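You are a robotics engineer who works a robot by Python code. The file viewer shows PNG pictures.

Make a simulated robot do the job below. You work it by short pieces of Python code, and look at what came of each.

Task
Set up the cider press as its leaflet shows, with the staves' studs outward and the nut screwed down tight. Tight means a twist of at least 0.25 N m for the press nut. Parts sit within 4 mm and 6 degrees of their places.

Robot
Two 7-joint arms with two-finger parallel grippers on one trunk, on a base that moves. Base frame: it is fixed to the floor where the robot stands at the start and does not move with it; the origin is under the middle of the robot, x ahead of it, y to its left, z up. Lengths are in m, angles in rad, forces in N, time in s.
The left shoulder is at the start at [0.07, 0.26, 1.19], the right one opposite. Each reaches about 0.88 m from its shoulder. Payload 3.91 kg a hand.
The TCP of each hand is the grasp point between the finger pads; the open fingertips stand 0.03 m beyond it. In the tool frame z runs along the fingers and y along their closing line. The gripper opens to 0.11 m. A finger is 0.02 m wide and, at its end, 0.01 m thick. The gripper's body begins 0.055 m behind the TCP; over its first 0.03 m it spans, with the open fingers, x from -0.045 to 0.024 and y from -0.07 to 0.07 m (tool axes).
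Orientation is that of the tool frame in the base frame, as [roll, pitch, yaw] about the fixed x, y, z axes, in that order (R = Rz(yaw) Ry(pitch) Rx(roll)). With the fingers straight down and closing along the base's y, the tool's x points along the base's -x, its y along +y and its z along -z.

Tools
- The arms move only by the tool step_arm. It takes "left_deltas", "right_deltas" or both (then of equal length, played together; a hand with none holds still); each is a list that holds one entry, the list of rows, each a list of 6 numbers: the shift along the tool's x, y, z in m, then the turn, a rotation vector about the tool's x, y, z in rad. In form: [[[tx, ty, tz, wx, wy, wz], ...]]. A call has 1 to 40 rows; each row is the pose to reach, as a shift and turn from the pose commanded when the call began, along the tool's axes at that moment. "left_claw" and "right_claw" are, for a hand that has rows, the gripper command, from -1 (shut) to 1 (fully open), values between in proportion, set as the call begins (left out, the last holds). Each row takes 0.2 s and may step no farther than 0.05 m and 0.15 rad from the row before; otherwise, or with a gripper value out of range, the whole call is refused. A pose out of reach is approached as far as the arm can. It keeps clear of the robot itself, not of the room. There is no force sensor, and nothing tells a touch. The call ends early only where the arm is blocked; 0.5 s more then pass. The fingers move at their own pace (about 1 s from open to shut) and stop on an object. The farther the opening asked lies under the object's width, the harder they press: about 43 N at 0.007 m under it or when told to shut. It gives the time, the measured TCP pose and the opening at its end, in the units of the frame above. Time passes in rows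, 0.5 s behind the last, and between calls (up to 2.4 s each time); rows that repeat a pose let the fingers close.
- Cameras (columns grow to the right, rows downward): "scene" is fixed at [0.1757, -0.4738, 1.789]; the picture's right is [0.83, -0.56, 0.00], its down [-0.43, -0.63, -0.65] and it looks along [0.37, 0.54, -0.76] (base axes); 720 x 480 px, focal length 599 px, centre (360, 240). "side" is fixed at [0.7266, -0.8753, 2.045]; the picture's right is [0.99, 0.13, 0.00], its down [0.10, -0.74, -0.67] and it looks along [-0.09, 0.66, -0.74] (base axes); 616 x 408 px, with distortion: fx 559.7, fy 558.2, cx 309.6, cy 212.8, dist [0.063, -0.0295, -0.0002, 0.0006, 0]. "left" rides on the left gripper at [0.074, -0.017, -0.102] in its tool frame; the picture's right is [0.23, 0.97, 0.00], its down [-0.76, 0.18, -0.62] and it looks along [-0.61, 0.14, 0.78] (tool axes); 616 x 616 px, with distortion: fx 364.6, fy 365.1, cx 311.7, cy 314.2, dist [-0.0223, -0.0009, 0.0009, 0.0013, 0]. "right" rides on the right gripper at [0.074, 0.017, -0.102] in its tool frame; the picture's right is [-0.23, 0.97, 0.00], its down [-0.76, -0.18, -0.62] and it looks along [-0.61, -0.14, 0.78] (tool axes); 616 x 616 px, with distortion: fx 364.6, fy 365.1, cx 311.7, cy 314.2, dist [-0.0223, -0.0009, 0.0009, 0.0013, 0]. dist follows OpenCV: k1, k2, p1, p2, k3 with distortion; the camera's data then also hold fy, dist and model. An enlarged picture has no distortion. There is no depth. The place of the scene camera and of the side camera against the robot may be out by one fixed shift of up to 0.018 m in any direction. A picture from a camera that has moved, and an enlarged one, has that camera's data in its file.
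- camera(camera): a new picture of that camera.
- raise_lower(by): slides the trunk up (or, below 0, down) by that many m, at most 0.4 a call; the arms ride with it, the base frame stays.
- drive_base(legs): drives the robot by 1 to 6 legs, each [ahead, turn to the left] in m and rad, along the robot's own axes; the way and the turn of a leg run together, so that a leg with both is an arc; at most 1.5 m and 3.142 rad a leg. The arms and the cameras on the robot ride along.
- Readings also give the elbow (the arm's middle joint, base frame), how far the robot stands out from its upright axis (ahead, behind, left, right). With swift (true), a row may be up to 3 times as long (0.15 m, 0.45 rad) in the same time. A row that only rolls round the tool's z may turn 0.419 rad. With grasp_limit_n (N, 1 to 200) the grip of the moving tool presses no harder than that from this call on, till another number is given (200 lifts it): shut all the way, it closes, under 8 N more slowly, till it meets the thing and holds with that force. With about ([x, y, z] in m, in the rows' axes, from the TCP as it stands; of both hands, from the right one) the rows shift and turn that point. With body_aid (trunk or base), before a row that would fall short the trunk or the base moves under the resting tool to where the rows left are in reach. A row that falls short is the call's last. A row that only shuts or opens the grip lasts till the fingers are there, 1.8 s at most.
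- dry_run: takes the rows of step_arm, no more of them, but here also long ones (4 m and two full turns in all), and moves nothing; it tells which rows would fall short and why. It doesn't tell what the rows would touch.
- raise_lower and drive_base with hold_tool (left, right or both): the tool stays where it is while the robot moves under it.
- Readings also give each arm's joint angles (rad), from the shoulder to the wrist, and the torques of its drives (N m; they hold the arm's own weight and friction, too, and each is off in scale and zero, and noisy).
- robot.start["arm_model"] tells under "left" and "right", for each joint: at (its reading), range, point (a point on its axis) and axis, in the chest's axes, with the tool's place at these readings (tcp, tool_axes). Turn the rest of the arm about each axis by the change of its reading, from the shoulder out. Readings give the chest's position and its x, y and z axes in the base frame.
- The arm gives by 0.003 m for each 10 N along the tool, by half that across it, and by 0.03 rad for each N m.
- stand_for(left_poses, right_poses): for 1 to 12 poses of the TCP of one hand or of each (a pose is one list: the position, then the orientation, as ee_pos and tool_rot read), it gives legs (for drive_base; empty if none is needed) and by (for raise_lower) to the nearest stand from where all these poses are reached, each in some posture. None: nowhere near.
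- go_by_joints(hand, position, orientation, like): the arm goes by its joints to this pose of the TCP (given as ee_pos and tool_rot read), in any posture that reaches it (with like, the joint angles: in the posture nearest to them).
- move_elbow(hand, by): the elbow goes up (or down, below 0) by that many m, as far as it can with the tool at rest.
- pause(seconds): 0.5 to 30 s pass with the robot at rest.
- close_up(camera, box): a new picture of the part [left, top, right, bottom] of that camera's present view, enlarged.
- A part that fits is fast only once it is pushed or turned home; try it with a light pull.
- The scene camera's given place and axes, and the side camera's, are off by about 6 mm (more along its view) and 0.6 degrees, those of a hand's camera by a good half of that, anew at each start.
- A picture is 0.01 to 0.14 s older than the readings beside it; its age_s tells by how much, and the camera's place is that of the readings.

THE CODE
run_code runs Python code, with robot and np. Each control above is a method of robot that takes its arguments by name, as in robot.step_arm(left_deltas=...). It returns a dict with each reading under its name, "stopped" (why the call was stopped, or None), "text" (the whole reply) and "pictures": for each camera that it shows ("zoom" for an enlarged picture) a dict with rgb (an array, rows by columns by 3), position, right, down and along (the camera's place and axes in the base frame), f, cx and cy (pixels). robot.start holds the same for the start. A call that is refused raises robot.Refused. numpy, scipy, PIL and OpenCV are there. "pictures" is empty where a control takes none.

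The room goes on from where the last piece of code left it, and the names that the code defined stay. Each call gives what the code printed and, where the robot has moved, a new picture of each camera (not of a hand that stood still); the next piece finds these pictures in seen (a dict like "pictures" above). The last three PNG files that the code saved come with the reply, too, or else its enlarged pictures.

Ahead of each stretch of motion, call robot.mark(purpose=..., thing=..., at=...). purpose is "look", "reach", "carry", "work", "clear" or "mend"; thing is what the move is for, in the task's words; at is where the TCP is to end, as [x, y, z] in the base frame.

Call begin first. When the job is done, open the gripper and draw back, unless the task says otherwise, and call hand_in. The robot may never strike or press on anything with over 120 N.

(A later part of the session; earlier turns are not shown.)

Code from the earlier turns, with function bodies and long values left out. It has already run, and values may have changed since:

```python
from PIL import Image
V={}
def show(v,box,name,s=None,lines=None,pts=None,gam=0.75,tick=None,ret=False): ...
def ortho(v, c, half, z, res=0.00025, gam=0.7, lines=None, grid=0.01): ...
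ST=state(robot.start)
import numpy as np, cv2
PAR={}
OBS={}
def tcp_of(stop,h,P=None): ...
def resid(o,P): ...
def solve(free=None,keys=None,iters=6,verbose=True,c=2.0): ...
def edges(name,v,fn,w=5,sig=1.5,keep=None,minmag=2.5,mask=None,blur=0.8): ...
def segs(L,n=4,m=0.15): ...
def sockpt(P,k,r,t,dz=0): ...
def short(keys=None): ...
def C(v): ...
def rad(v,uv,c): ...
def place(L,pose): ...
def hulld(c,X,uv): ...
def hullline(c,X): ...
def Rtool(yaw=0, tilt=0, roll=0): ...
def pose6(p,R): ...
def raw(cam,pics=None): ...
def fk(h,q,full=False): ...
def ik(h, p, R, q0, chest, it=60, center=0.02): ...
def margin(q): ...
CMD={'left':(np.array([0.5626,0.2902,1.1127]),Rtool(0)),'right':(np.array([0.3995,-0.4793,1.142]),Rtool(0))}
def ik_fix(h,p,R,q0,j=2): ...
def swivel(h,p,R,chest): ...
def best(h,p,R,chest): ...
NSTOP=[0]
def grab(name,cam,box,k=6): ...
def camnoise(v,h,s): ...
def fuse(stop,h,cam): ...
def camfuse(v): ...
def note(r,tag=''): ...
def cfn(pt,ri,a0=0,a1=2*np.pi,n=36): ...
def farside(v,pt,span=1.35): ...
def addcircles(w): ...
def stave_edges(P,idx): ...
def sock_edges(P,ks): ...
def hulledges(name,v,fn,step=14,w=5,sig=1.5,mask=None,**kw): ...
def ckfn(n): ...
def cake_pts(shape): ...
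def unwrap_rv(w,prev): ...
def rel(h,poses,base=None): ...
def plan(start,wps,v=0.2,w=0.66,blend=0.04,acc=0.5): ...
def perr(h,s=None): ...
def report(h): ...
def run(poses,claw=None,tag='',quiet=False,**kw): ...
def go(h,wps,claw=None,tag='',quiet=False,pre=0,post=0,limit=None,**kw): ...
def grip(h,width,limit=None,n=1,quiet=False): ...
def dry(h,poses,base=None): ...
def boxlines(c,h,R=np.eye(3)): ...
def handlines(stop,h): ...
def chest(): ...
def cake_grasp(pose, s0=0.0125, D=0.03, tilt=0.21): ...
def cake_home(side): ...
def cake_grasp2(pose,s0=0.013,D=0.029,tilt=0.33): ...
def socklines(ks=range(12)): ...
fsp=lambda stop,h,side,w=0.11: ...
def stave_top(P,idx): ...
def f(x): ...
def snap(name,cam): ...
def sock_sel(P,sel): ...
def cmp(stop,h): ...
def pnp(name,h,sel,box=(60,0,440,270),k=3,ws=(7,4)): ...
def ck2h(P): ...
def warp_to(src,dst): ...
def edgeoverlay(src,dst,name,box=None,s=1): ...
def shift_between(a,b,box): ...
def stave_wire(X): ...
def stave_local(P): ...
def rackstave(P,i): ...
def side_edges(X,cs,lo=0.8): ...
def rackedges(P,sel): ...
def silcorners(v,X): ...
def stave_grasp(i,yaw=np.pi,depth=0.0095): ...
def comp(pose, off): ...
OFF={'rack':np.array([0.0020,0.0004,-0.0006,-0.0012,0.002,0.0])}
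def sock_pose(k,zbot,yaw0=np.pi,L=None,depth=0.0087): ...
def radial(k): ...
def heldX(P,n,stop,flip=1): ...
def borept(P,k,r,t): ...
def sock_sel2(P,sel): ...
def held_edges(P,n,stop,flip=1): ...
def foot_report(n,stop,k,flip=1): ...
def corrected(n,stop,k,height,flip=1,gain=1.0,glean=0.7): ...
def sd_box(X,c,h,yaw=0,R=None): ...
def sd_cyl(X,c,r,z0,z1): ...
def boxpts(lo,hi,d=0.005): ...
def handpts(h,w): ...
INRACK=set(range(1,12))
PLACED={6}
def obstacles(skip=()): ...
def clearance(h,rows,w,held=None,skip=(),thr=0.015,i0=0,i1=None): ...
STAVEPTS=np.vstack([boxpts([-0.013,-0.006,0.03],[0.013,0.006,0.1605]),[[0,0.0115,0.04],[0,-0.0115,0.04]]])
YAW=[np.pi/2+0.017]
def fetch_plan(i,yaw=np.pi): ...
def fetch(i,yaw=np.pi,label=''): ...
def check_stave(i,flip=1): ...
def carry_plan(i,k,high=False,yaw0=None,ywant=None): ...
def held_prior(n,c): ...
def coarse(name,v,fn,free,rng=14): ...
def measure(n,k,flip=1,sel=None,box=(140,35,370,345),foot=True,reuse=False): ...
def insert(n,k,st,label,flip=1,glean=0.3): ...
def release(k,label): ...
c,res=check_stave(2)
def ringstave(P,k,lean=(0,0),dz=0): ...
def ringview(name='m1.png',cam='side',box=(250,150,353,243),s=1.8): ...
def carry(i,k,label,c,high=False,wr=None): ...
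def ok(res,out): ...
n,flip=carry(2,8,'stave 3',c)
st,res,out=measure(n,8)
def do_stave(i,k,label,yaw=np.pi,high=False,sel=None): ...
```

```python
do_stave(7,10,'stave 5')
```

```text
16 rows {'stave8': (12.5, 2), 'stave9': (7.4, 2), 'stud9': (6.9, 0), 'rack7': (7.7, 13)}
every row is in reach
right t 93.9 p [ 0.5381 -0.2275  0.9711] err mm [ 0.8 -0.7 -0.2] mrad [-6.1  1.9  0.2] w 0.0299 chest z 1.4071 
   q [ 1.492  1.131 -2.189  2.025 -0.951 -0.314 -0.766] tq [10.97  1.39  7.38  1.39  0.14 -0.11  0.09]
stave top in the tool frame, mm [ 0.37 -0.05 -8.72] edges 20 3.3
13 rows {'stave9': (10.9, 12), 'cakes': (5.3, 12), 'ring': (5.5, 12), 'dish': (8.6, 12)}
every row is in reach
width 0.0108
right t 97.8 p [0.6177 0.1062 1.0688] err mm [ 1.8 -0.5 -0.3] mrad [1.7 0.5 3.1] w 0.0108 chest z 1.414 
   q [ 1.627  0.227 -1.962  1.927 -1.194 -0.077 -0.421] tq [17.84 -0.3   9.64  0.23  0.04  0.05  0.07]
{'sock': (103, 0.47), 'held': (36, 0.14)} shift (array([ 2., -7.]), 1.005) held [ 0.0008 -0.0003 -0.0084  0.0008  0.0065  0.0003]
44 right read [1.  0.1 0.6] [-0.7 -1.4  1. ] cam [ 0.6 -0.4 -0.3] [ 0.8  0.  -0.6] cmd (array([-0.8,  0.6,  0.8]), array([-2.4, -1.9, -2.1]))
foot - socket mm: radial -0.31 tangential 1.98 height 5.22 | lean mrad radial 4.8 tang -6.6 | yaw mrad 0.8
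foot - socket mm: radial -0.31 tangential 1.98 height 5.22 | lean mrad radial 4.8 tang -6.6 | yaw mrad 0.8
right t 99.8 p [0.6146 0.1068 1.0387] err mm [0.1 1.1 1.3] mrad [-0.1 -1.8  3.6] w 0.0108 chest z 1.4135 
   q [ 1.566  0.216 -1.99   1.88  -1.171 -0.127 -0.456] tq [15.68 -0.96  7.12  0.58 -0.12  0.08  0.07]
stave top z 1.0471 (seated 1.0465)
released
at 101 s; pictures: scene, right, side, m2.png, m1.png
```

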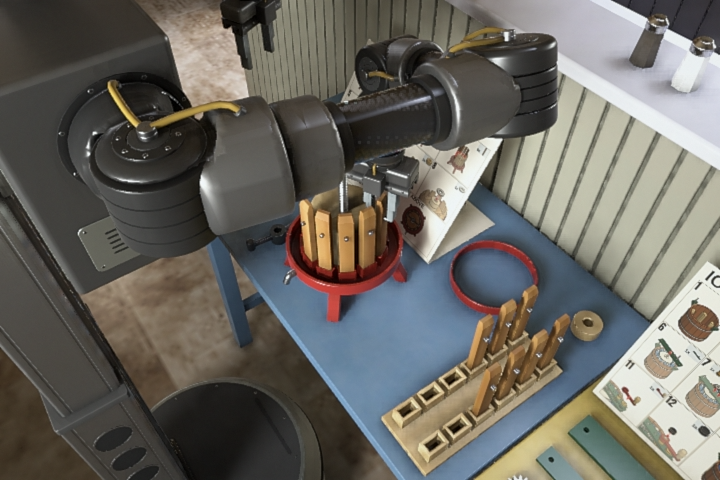

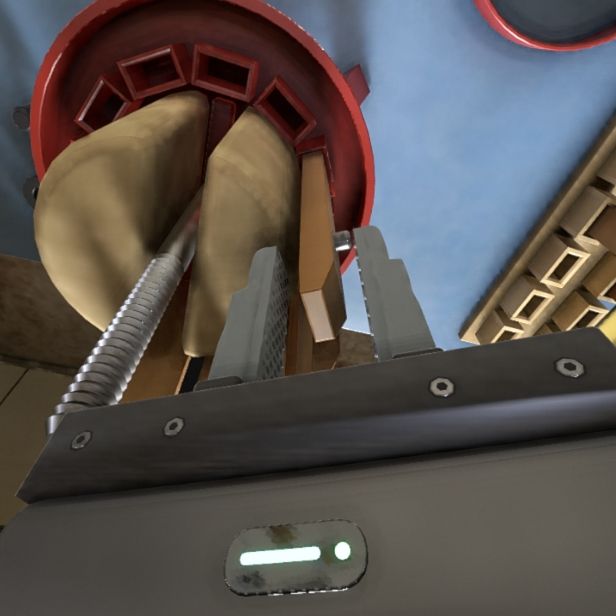

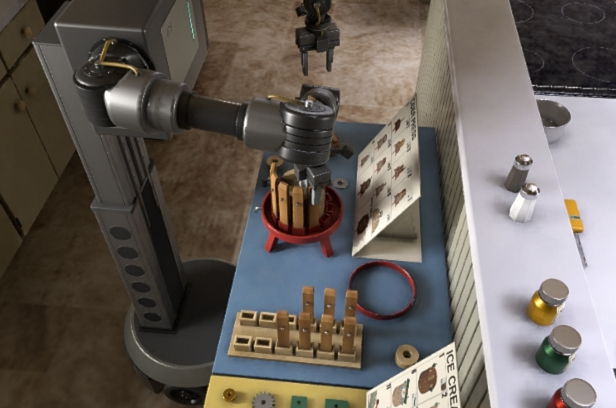

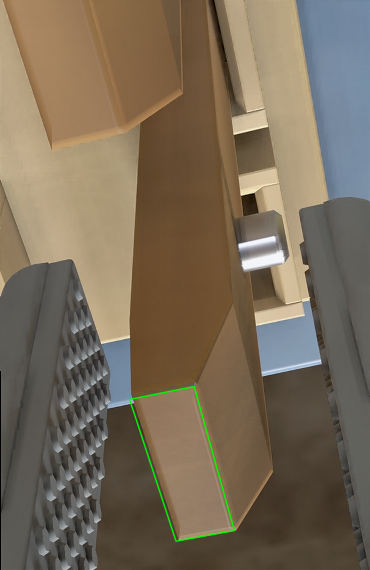

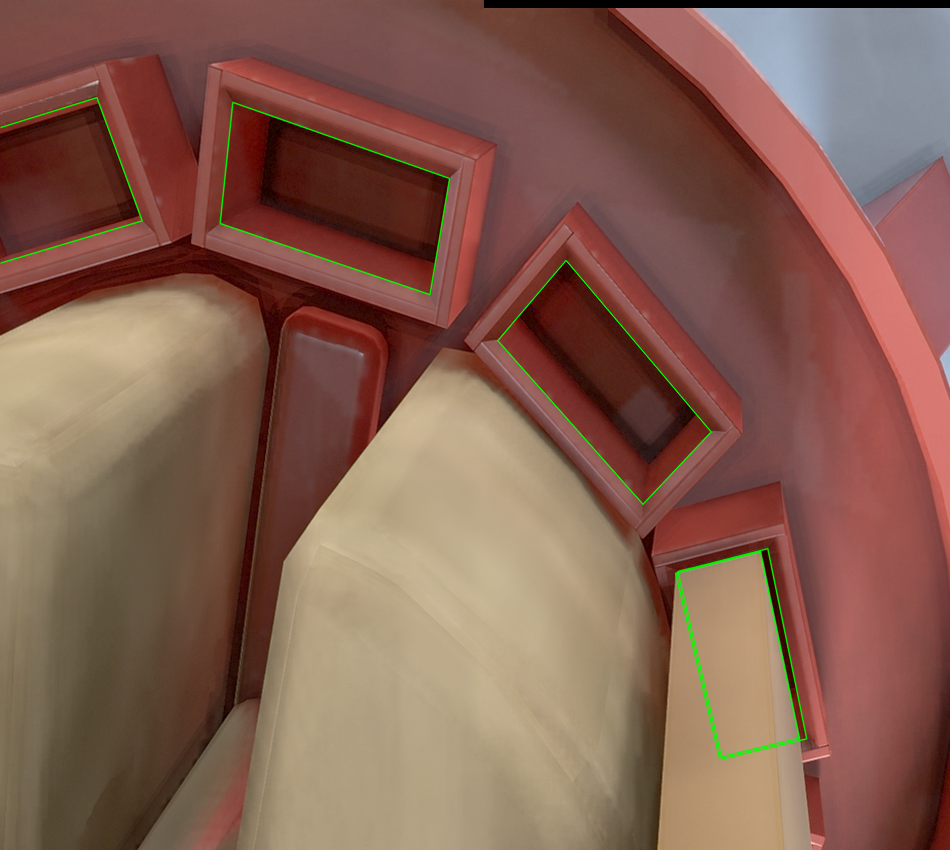

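```python
OFF['ring']=np.array([0.0006,-0.0005,0.0,0.0,0.0,0.001])
do_stave(3,11,'stave 6')
```

```text
14 rows {'stave9': (12.2, 2), 'stave10': (7.9, 2), 'stud10': (8.9, 0), 'rack3': (7.7, 11)}
every row is in reach
right t 104.6 p [ 0.6361 -0.1562  0.9719] err mm [ 0.2 -1.5  0.6] mrad [-4.1 -2.   0.2] w 0.03 chest z 1.4148 
   q [ 1.463  0.822 -2.103  1.772 -0.983 -0.188 -0.66 ] tq [15.02  0.15  8.04  0.38  0.22 -0.13  0.08]
stave top in the tool frame, mm [  0.62  -0.54 -10.38] edges 20 0.54
13 rows {'cakes': (4.9, 12), 'stave10': (10.7, 12), 'ring': (6.1, 12), 'dish': (9.2, 12)}
every row is in reach
width 0.0109
right t 108.5 p [0.6424 0.1342 1.0683] err mm [-0.4 -0.8 -1.4] mrad [ 1.5 -1.5 -1.5] w 0.0109 chest z 1.4151 
   q [ 1.644  0.143 -1.993  1.78  -1.154 -0.014 -0.995] tq [17.98 -0.13  9.15 -0.32  0.2  -0.1   0.03]
{'sock': (104, 0.58), 'held': (36, 0.16)} shift (array([5., 6.]), 0.995) held [ 0.001  -0.0003 -0.0101  0.0017  0.0031  0.0001]
49 right read [-0.6  0.2  0.1] [-0.1 -0.4 -0.5] cam [ 0.5 -1.5 -0.7] [-1.4  0.4  1.5] cmd (array([-0.2,  1. ,  1.4]), array([-1.5,  1.1,  1. ]))
foot - socket mm: radial -0.57 tangential 0.74 height 6.91 | lean mrad radial 1.5 tang -5.0 | yaw mrad -2.1
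foot - socket mm: radial -0.57 tangential 0.74 height 6.91 | lean mrad radial 1.5 tang -5.0 | yaw mrad -2.1
right t 110.4 p [0.6429 0.1337 1.0378] err mm [-0.1 -0.6  1.5] mrad [ 1.2 -0.8 -3. ] w 0.0109 chest z 1.4151 
   q [ 1.583  0.133 -2.023  1.73  -1.124 -0.059 -1.033] tq [17.41 -0.93  8.24 -0.08  0.26 -0.14  0.06]
stave top z 1.0479 (seated 1.0465)
released
at 112 s; pictures: scene, right, side, m2.png, m1.png
```

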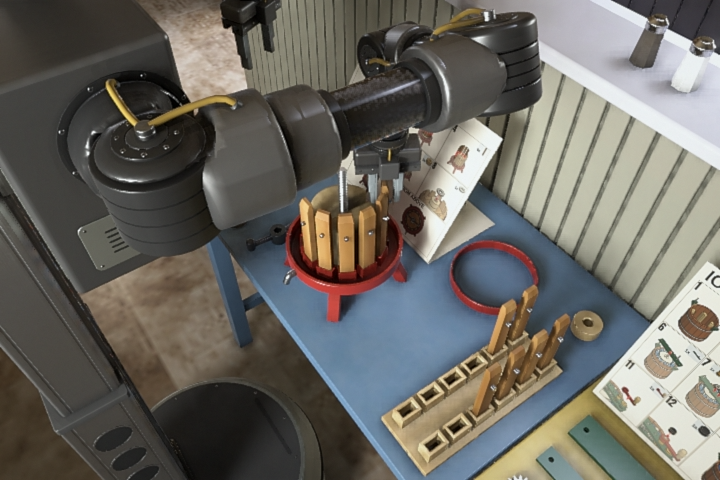

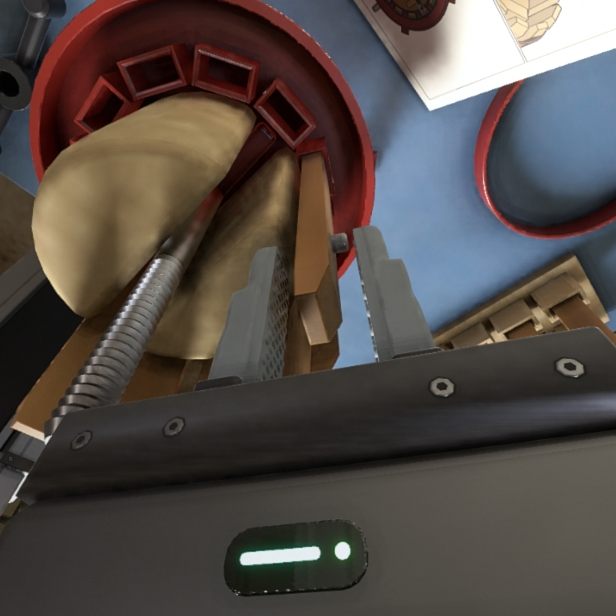

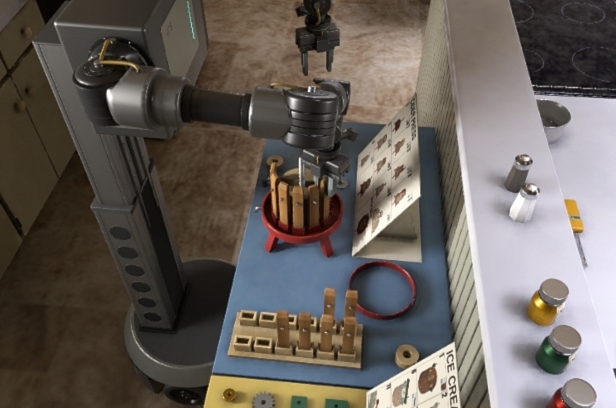

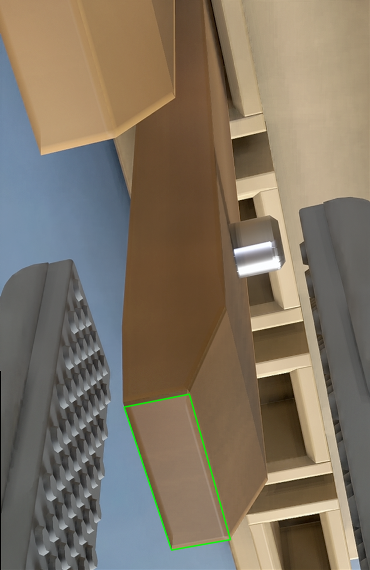

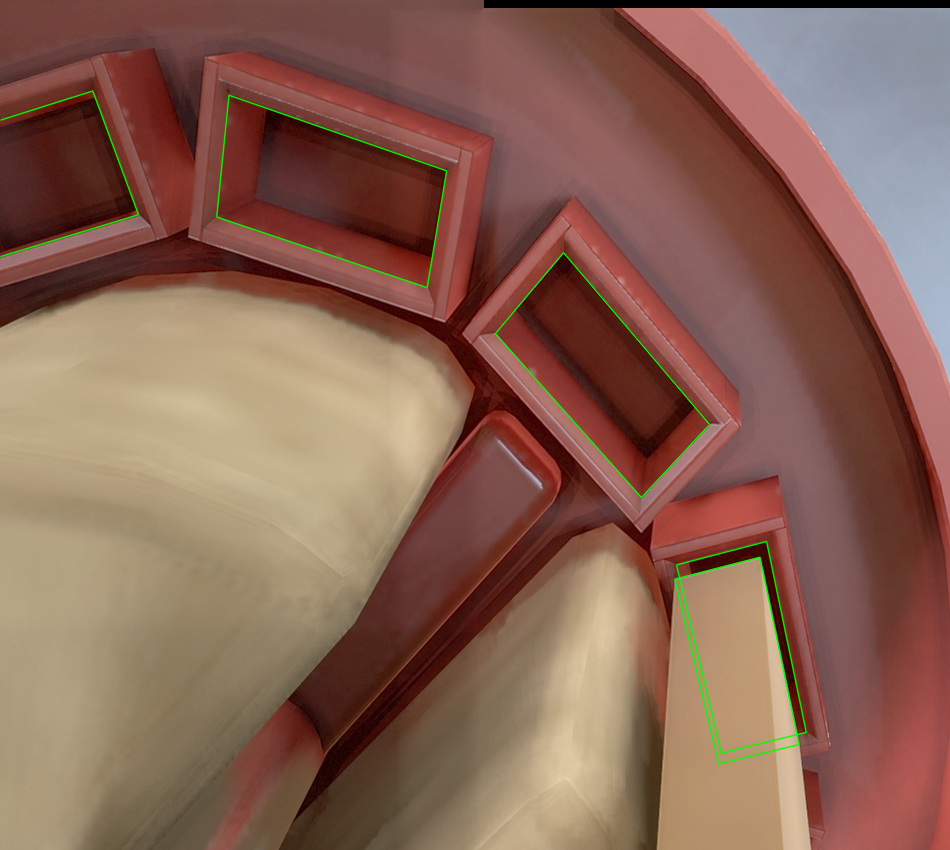

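```python
b=PAR['base']
def cakefoot(side,ring):
    return place(cake_pts(PAR['cake'])[ring],cake_home(side)+[0,-side*0.0008,0,0])
ims=[]
for name in ('right49','right44','right21'):
    v=V[name]; L=[np.vstack([cakefoot(s,r),cakefoot(s,r)[:1]]) for s in (-1,1) for r in (0,)]
    ims.append(ortho(C(v),b[:2],0.075,b[2]-0.026,res=0.00028,gam=0.5,lines=L))
Image.fromarray(np.hstack(ims)).save('m1.png')
ims=[]
for name in ('right49','right44','right21'):
    v=V[name]; L=[np.vstack([cakefoot(s,r),cakefoot(s,r)[:1]]) for s in (-1,1) for r in (2,)]
    ims.append(ortho(C(v),b[:2],0.075,b[2]-0.026+0.107,res=0.00028,gam=0.8,lines=L))
Image.fromarray(np.hstack(ims)).save('m2.png')
v=snap('right%dfull'%NSTOP[0],'right'); v=grab('right%dc'%NSTOP[0],'right',[25,85,300,365],3)
L=[np.vstack([cakefoot(s,r),cakefoot(s,r)[:1]]) for s in (-1,1) for r in (2,)]
Image.fromarray(ortho(C(v),b[:2],0.075,b[2]-0.026+0.107,res=0.00015,gam=0.8,lines=L)).save('m3.png')
```

```text
at 112 s; pictures: m1.png, m2.png, m3.png
```

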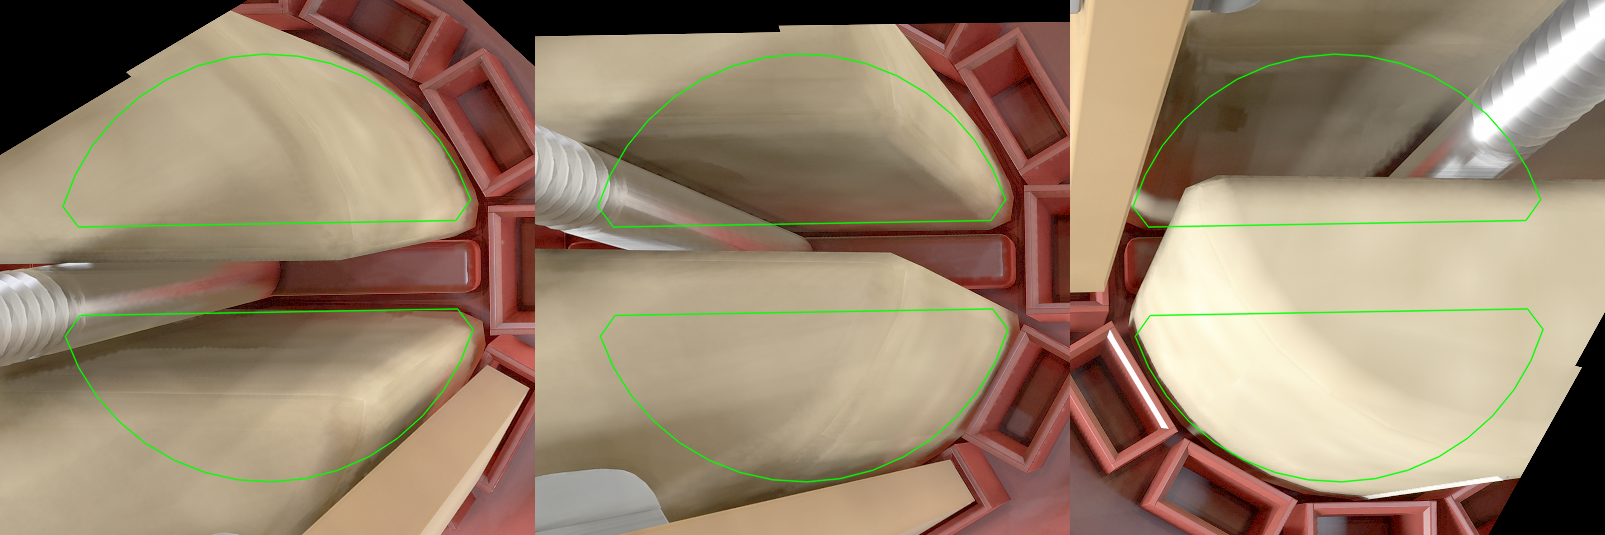

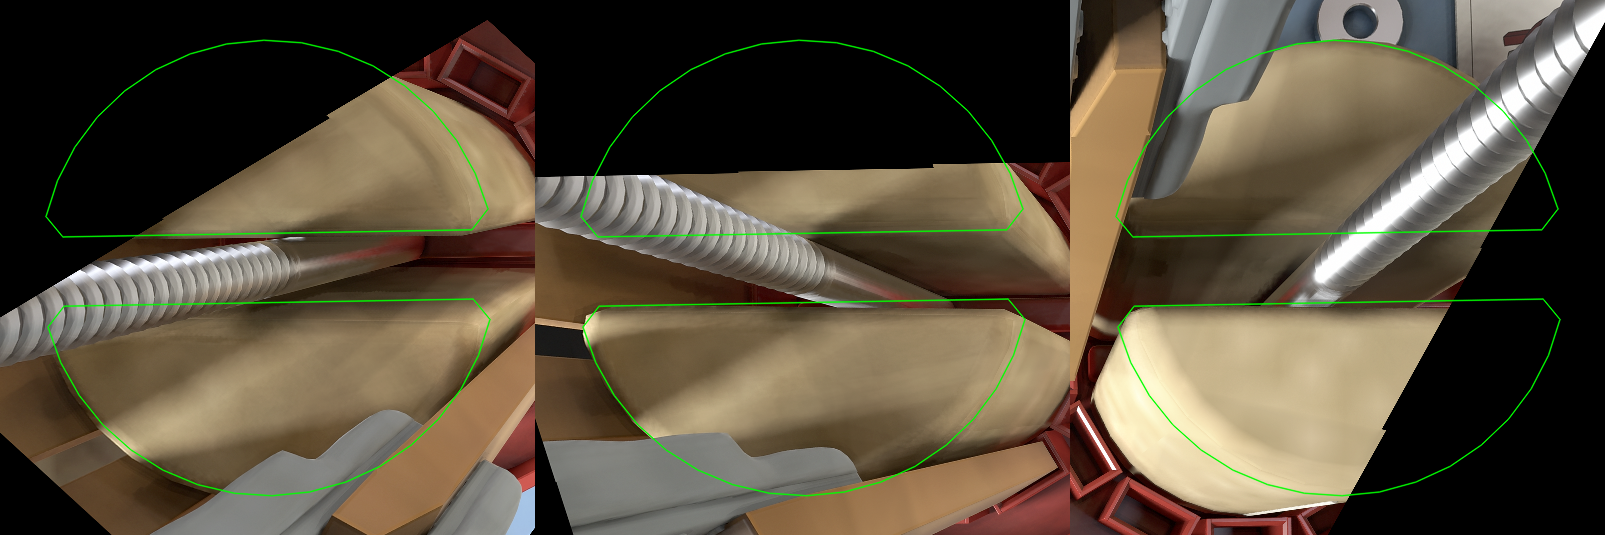

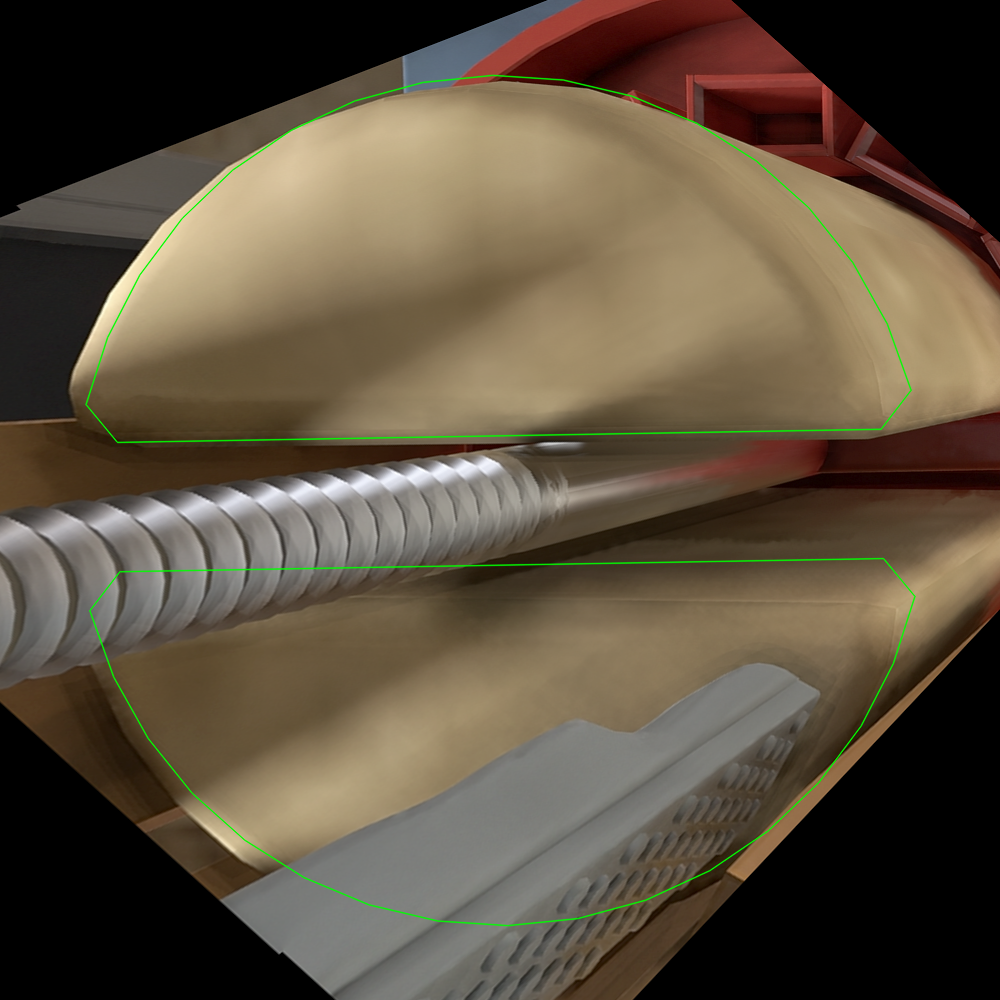

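```python
def visible(v,X,extra=None):
    c=C(v)['position']; O=obstacles(); fs=[f for k,f in O.items() if k.startswith(('stave','stud','spindle'))]+[lambda Y:sd_cyl(Y,PAR['base'],0.0645,0.87,0.989)]+([extra] if extra else [])
    d=c-X; L=np.linalg.norm(d,axis=1); d/=L[:,None]; s=np.arange(0.003,0.2,0.002)
    Y=(X[:,None]+s[None,:,None]*d[:,None]).reshape(-1,3); m=np.min([f(Y) for f in fs],0).reshape(len(X),-1)
    return (m>np.minimum(0.0004+0.012*s,0.002)[None]).all(1)
def measure(n,k,flip=1,sel=None,box=None,foot=True,reuse=False):
    box=box or ((140,35,370,345) if flip==1 else (255,0,490,345))
    st=NSTOP[0]; name='right%d'%st; v=V[name] if reuse else grab(name,'right',list(box),5)
    PAR['tcp',st,'right'][:]=0
    sel={(k+j*flip)%12:[0,1,2,3] for j in range(0,4)}
    X,T=sock_sel2(PAR,sel); H=heldX(PAR,n,st,flip); pr,Rr=tcp_of(st,'right')
    vis=visible(v,X,lambda Y:sd_box(Y,0.5*(H[0].mean(0)+H[3].mean(0)),np.array([0.0145,0.007,0.085]),R=Rr))
    occ=np.repeat([[j in PLACED and e>=4 for e in range(8)] for j in sel],4,axis=1).ravel(); idx=np.nonzero(vis&~occ)[0]
    sfn=lambda P: tuple(a[idx] for a in sock_sel2(P,sel))
    sh=coarse('tmp',v,sfn,[('tcp',st,'right')])
    keys=[('e','sock',name)]
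    for w in (4,3,2.5):
        edges(keys[0],v,sfn,w=w); solve(free=[('tcp',st,'right')],keys=keys,iters=3,verbose=False)
    if foot:
        keys.append(('e','held',name))
        for w in (10,5,3):
            edges(keys[1],v,lambda P: held_edges(P,n,st,flip),w=w); solve(free=[('held',n)],keys=keys[1:],iters=3,verbose=False)
    res={q[1]:(len(OBS[q][2]),round(float(np.median(np.abs(resid(OBS[q],PAR))))*1.5*1.48,2)) for q in keys}
    print(res,'shift',sh,'held',PAR['held',n])
    cmp(st,'right'); out=foot_report(n,st,k,flip); X=heldX(PAR,n,st,flip)
    show(C(v),[150,0,1100,850] if flip==1 else [0,0,1150,950],'m1.png',s=1.0,lines=[X[3][[0,1,2,3,0]]]+[borept(PAR,[k]*5,[-1,1,1,-1,-1],[-1,-1,1,1,-1])],pts=sfn(PAR)[0],gam=0.6)
    return st,res,out
def carry_plan(i,k,high=False):
    p,R=CMD['right']; y0=YAW[0]; flip=1 if abs(y0-np.pi)<1 else -1
    T=comp(sock_pose(k,0.0075,yaw0=(np.pi if flip==1 else 0),depth=0.0092),OFF['ring'])
    y1=(np.pi if flip==1 else 0)+PAR['base'][3]+k*np.pi/6+np.pi/2; y1=(y1-0.3)%(2*np.pi)+0.3
    Y=lambda s: Rtool(y0+s*(y1-y0)); er=radial(k); up=p+[0,0,0.05]; b=np.r_[PAR['base'][:2],0]
    first=[(up,R,0.1,0.012)]+([(np.array([p[0]+0.002,-0.135,1.04]),Y(0.08),0.2,0.03)] if p[1]<-0.2 and any(j<6 for j in INRACK) else [])
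    if not high:
        arc=[(b+0.135*radial(j)+[0,0,1.097]) for j in np.arange(-1.2,k-0.3,1.1)]
        m=0.5*(up+arc[0]); m[2]=1.06; pts=[m]+arc+[T[0]+0.035*er+[0,0,0.026]]
        d=np.cumsum(np.linalg.norm(np.diff([up]+pts,axis=0),axis=1)); d/=d[-1]
        wr=first+[(q,Y(s),0.22,0.04) for q,s in zip(pts,d)]+[(T[0]+0.008*er+[0,0,0.014],T[1],0.14,0.012),(T[0],T[1],0.05)]
    else:
        top=T[0]+0.005*er; top[2]=1.226
        sx=b[0]+(0.05 if T[0][0]>=b[0]-0.01 else -0.045)
        pts=[np.array([max(0.6*p[0]+0.4*sx,0.575),-0.065,1.15]),np.array([0.25*p[0]+0.75*sx,0.045,1.235]),np.array([sx,0.16,1.238]),top]
        wr=first+[(q,Y(s),0.22,bl) for q,s,bl in zip(pts,(0.3,0.58,0.82,1),(0.05,0.04,0.04,0.012))]+[(T[0]+0.0025*er+[0,0,0.04],T[1],0.16,0.02),(T[0],T[1],0.07)]
    return wr,y1,flip
OFF['rack']=np.array([0.0003,-0.0016,0.0,-0.003,-0.001,0.001])
fetch(8,label='stave 7'); c,res=check_stave(8)
wr,y1,flip=carry_plan(8,5,True); INRACK.discard(8); rows=plan(CMD['right'],wr,w=0.72); print(len(rows),y1,clearance('right',rows,0.012,STAVEPTS,i0=2,thr=0.025)); INRACK.add(8); r=dry('right',wr)
```

```text
17 rows {'stave10': (13.1, 2), 'stave11': (8.7, 0), 'stud11': (7.7, 0), 'rack8': (7.3, 14)}
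every row is in reach
right t 115.5 p [ 0.5886 -0.2248  0.9725] err mm [0.7 0.6 0.9] mrad [-2.7  2.   5.7] w 0.0299 chest z 1.4143 
   q [ 1.475  1.037 -2.143  1.857 -0.948 -0.22  -0.812] tq [13.09  1.41  8.12  1.09  0.16 -0.14  0.11]
stave top in the tool frame, mm [-0.26  0.68 -8.58] edges 20 3.64
25 1.064523264246134 {'rack': (21.0, 2), 'rack9': (24.0, 2), 'stave6': (11.5, 24), 'cakes': (6.4, 24), 'stud6': (24.4, 23), 'ring': (6.2, 24), 'dish': (9.3, 24)}
every row is in reach
at 115 s; pictures: scene, right, side, m2.png
```

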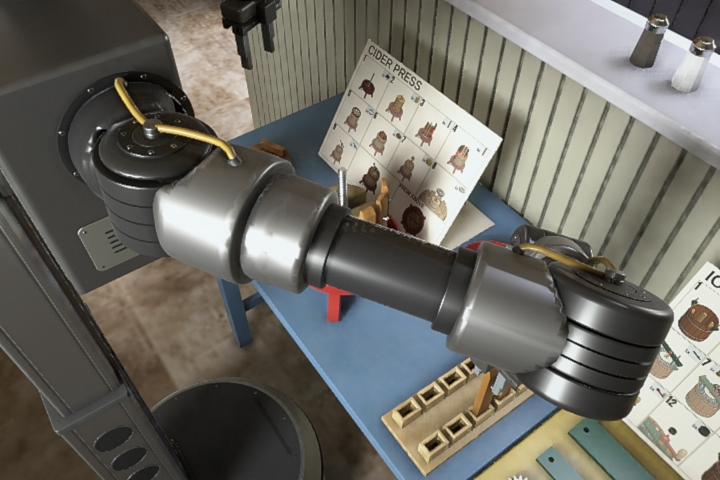

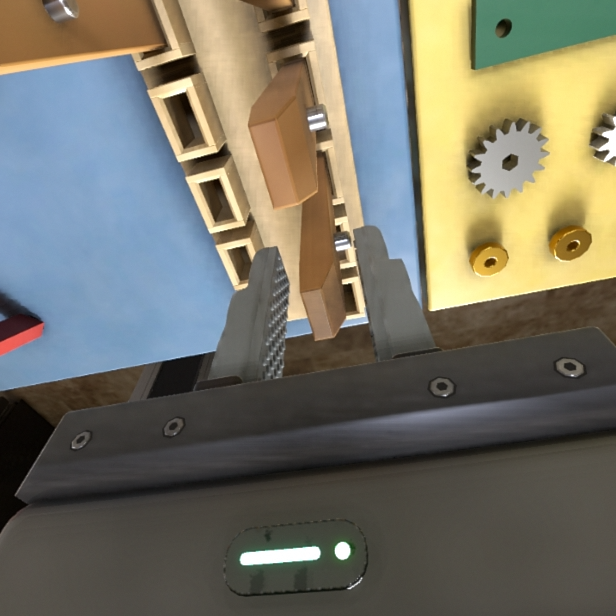

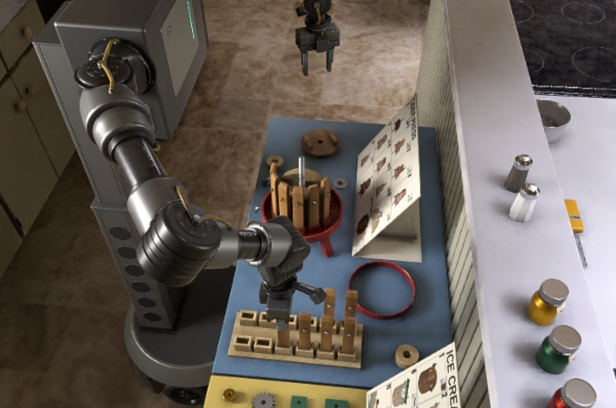

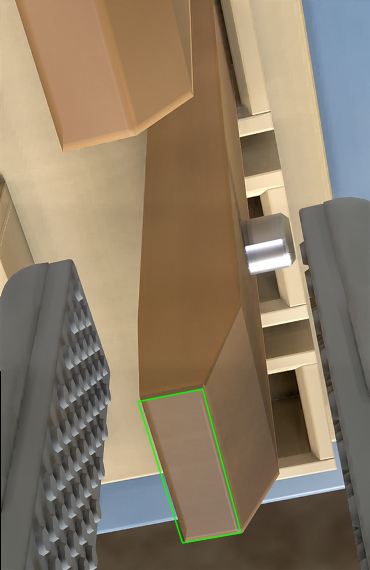

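```python
OFF['ring']=np.array([0.0,-0.0005,0.0,-0.002,0.0,0.0])
n,flip=carry(8,5,'stave 7',c,True); st,res,out=measure(n,5,flip)
```

```text
25 rows {'stave6': (11.8, 24), 'cakes': (5.9, 24), 'ring': (6.1, 24), 'dish': (9.2, 24)}
every row is in reach
width 0.0111
right t 121.6 p [0.5097 0.2084 1.0696] err mm [-0.8 -0.9 -0.2] mrad [-6.8 -2.6  6.1] w 0.0111 chest z 1.4136 
   q [ 1.677 -0.145 -2.     2.051 -1.131 -0.103  2.669] tq [15.27  0.94  8.46  0.59  0.09 -0.06  0.14]
{'sock': (34, 1.97), 'held': (24, 0.59)} shift (array([-2., 14.]), 0.995) held [ 0.     -0.0003 -0.0083 -0.0006  0.0026  0.0014]
54 right read [ 1.4  0.4 -0.2] [ 0.8 -0.5  1.3] cam [1.  1.  0.2] [ 0.2 -1.6 -0. ] cmd (array([2.2, 1.3, 0. ]), array([ 7.7,  2.1, -4.7]))
foot - socket mm: radial 0.56 tangential 2.69 height 6.58 | lean mrad radial 4.0 tang -6.5 | yaw mrad 3.3
at 122 s; pictures: scene, right, side, m1.png
```

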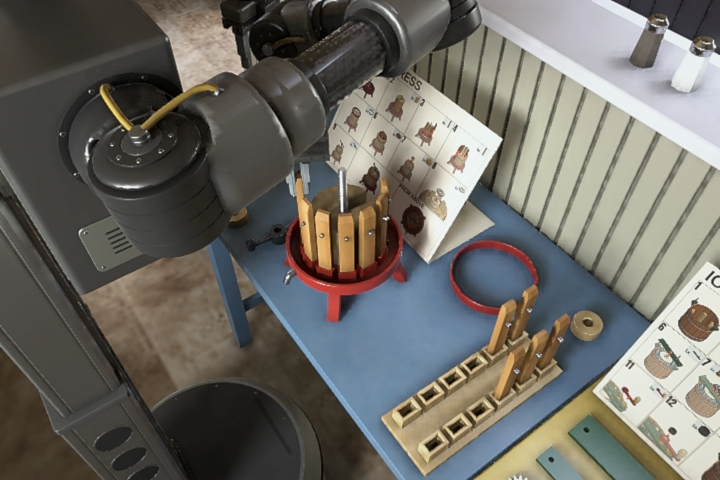

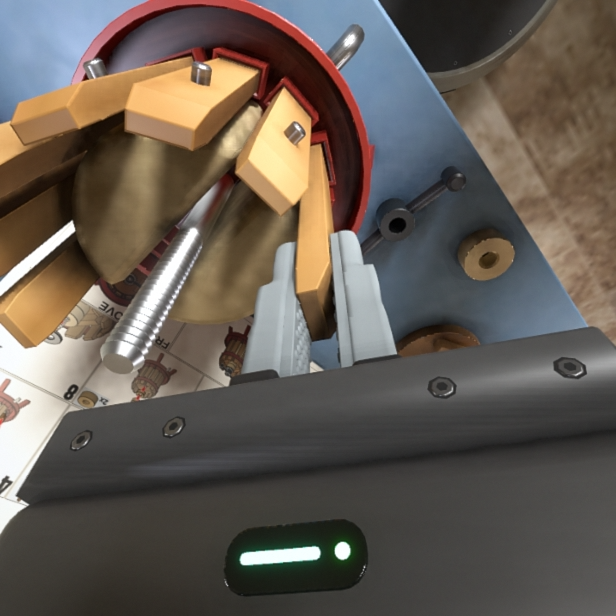

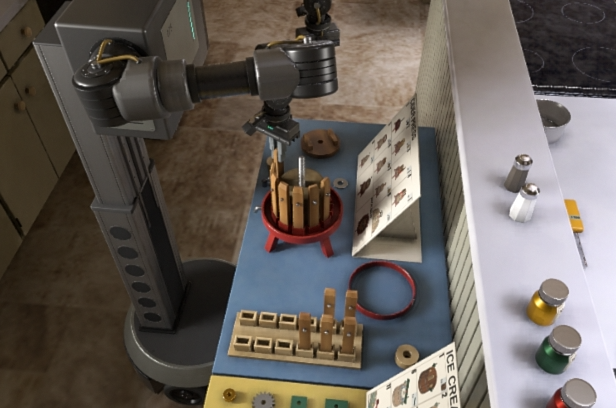

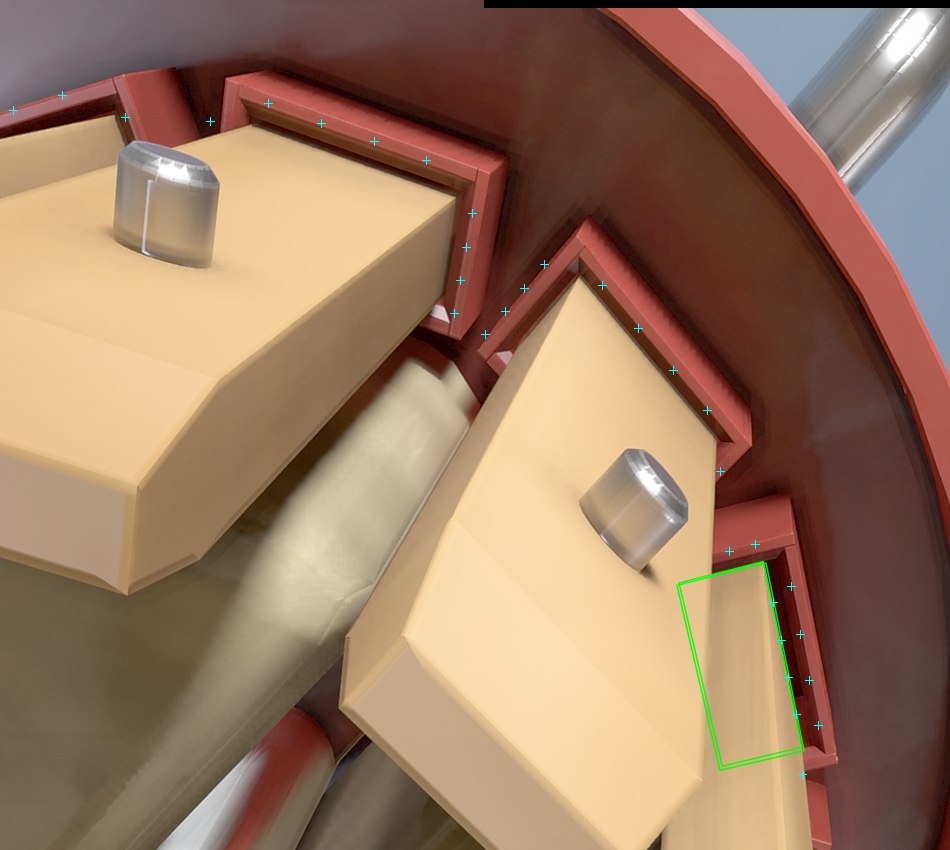

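```python
v=V['right%d'%st]
pk=np.array([(5,1,1,795,534),(5,1,-1,838,759),(6,1,1,579,237),(6,1,-1,749,446),(6,-1,1,478,353),(7,1,1,226,77),(7,1,-1,494,172),(7,-1,-1,463,339),(8,1,-1,121,76)],float); pk[:,3]+=150
def manual(n,k,pk,flip=1,refine=True):
    st=NSTOP[0]; name='right%d'%st; v=V[name]; OBS.pop(('e','sock',name),None); PAR['tcp',st,'right'][:]=0
    OBS['sp',name]=(v,(lambda P,pk=pk: sockpt(P,pk[:,0],pk[:,1],pk[:,2])),pk[:,3:].copy(),None,1.0)
    solve(free=[('tcp',st,'right')],keys=[('sp',name)],iters=8,verbose=False,c=3); print('res',np.round(resid(OBS['sp',name],PAR),1))
    cmp(st,'right'); out=foot_report(n,st,k,flip); X=heldX(PAR,n,st,flip)
    show(C(v),[250,0,1100,850] if flip==1 else [0,0,1150,950],'m1.png',s=1.5 if flip==1 else 1.1,lines=[X[3][[0,1,2,3,0]]]+socklines(set(pk[:,0].astype(int))),gam=0.6)
    return out
out=manual(n,5,pk)
```

```text
res [-1.2 -0.6  0.1  6.  -1.  -1.8  3.8  0.   0.2 -1.4  0.8  1.2 -2.5  1.1 -2.3  0.7  3.9 -1.9]
54 right read [-0.1  1.  -0. ] [1.1 0.7 0.9] cam [-0.4  1.6  0.4] [ 0.5 -0.4 -0.4] cmd (array([0.8, 1.9, 0.2]), array([ 8. ,  3.3, -5.1]))
foot - socket mm: radial -1.18 tangential 2.47 height 6.44 | lean mrad radial 5.2 tang -6.2 | yaw mrad 3.7
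at 122 s; pictures: m1.png
```

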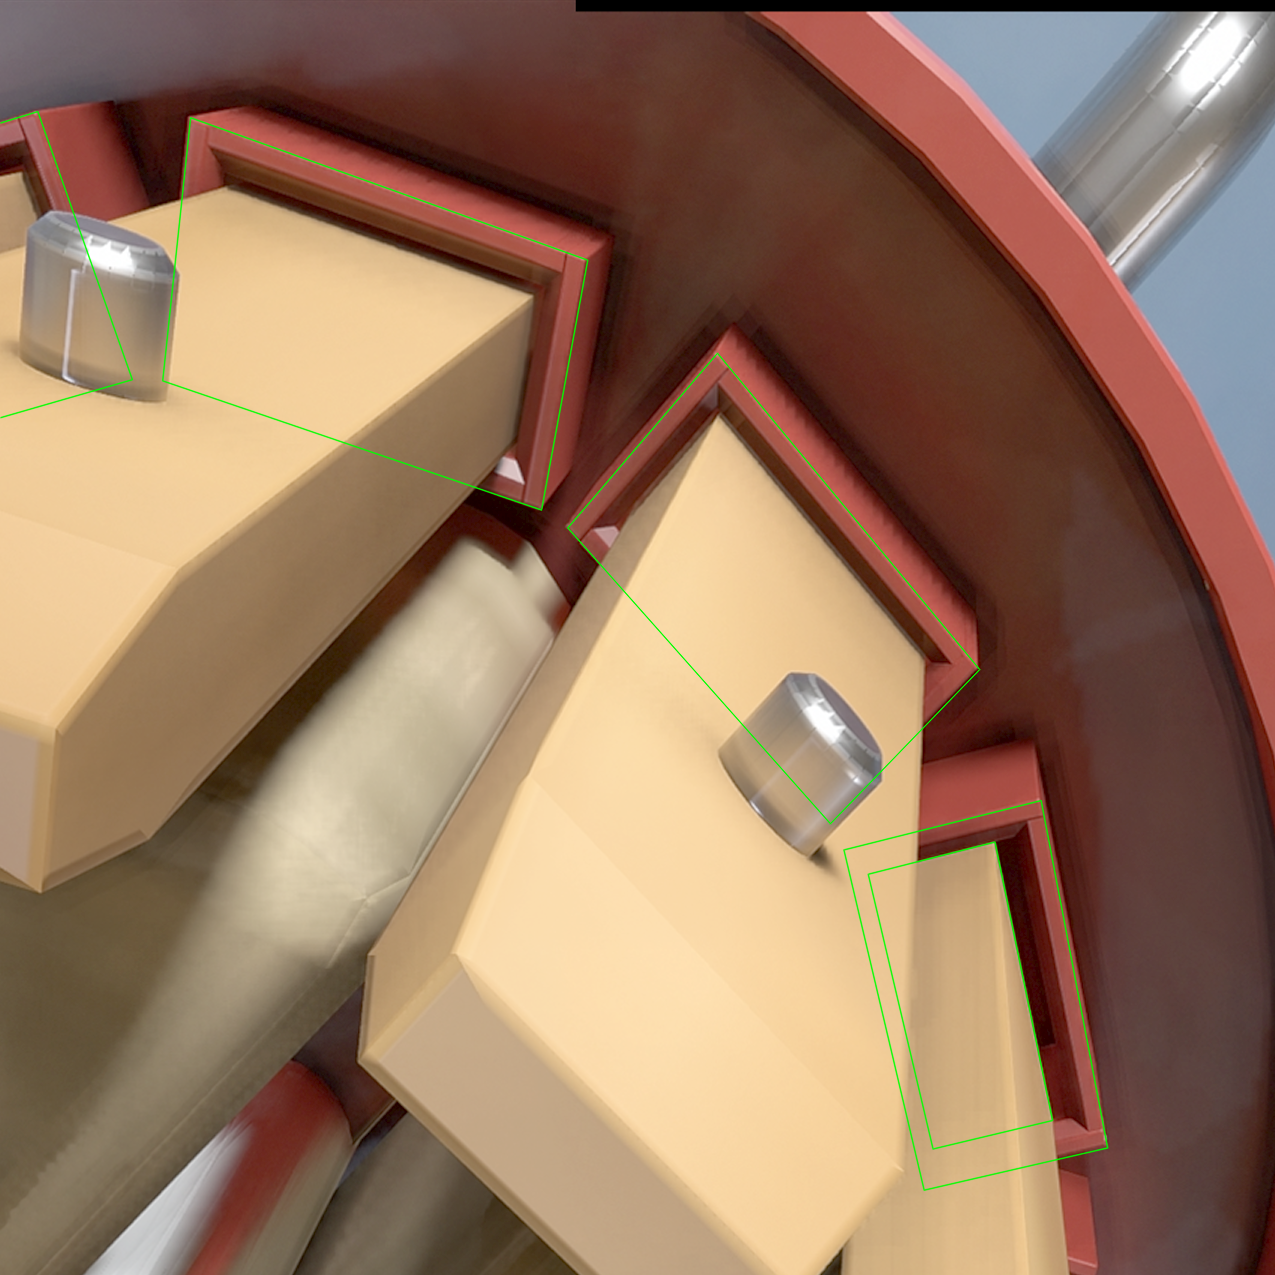

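```python
top=insert(n,5,st,'stave 7')
if top<1.0495:
    release(5,'stave 7'); print('released')
    wr,rows,cl,bad,y1=fetch_plan(9,0.0); print(len(rows),cl,bad); r=dry('right',wr)
```

```text
foot - socket mm: radial -1.18 tangential 2.47 height 6.44 | lean mrad radial 5.2 tang -6.2 | yaw mrad 3.7
right t 123.5 p [0.5108 0.2102 1.0393] err mm [ 0.  -1.4  2.5] mrad [-10.   -0.3   1.7] w 0.0111 chest z 1.4138 
   q [ 1.604 -0.159 -2.047  1.981 -1.117 -0.15   2.623] tq [14.62 -0.37  9.09  0.4   0.92 -0.92  0.13]
stave top z 1.0476 (seated 1.0465)
released
19 {'stave5': (7.7, 0), 'stud5': (8.8, 0), 'rack9': (7.3, 16)} {}
every row is in reach
at 125 s; pictures: scene, right, side
```

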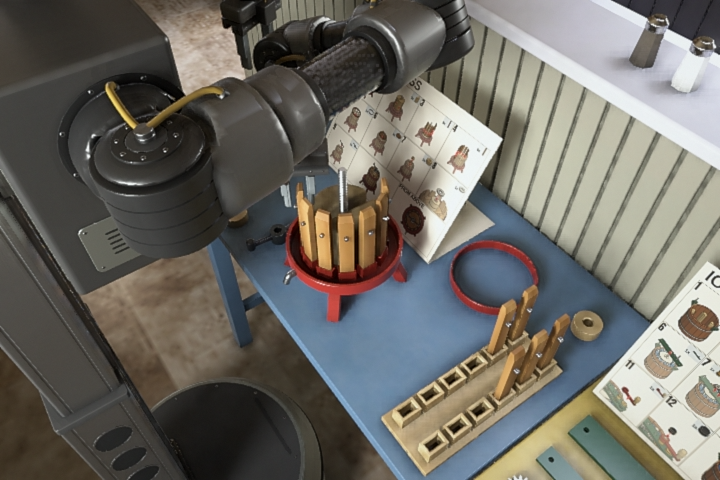

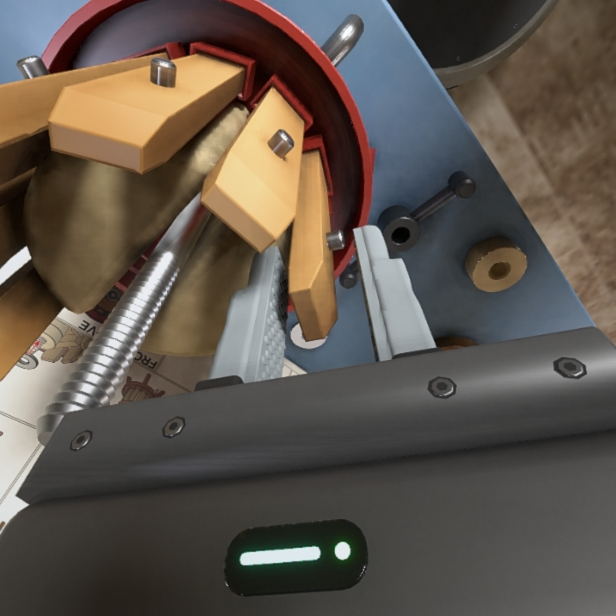

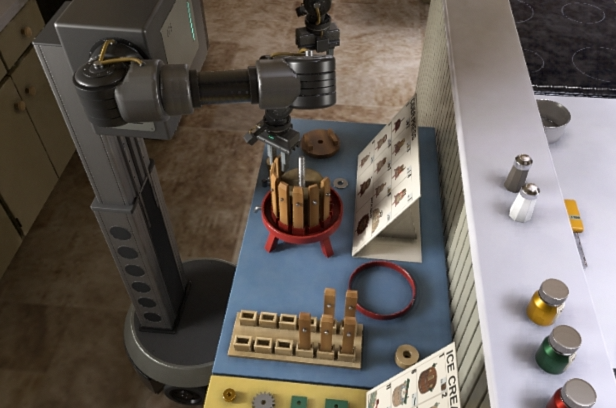

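```python
def held_edges(P,n,stop,flip=1):
    X=heldX(P,n,stop,flip); a,b=(1,2) if flip==1 else (3,0)
    L=[[X[3,a],X[3,b]],[X[0,a],X[0,b]],[X[0,0],X[0,1]],[X[0,2],X[0,3]],[X[1,a]*0.8+0.2*X[3,a],X[1,a]*0.4+0.6*X[3,a]],[X[1,a]*0.4+0.6*X[3,a],X[3,a]]]
    return segs(L,6,0.15)
OFF['rack']=np.array([0.0003,-0.0010,0.0003,-0.003,0.0,0.002])
fetch(9,0.0,label='stave 8'); c,res=check_stave(9)
wr,y1,flip=carry_plan(9,4,True); INRACK.discard(9); rows=plan(CMD['right'],wr,w=0.72); print(len(rows),y1,flip,clearance('right',rows,0.012,STAVEPTS,i0=2,thr=0.025)); INRACK.add(9); r=dry('right',wr)
```

```text
19 rows {'stave5': (7.7, 0), 'stud5': (8.8, 0), 'rack9': (7.9, 16)}
every row is in reach
right t 129.0 p [ 0.6389 -0.2245  0.9715] err mm [0.9 0.5 0.2] mrad [-1.4 -1.   2.3] w 0.0299 chest z 1.4177 
   q [ 1.463  0.948 -2.103  1.677 -0.956 -0.124  2.274] tq [14.68  1.5   8.09  0.72  0.01 -0.09  0.05]
stave top in the tool frame, mm [  1.29  -0.42 -11.66] edges 20 1.94
35 3.682517142237628 -1 {'rack': (21.0, 2), 'rack10': (23.7, 2), 'rack4': (21.3, 4), 'spindle': (22.4, 24), 'stave5': (11.6, 34), 'cakes': (6.2, 34), 'stud5': (24.6, 33), 'ring': (6.1, 34), 'dish': (9.2, 34)}
every row is in reach
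at 129 s; pictures: scene, right, side, m2.png
```

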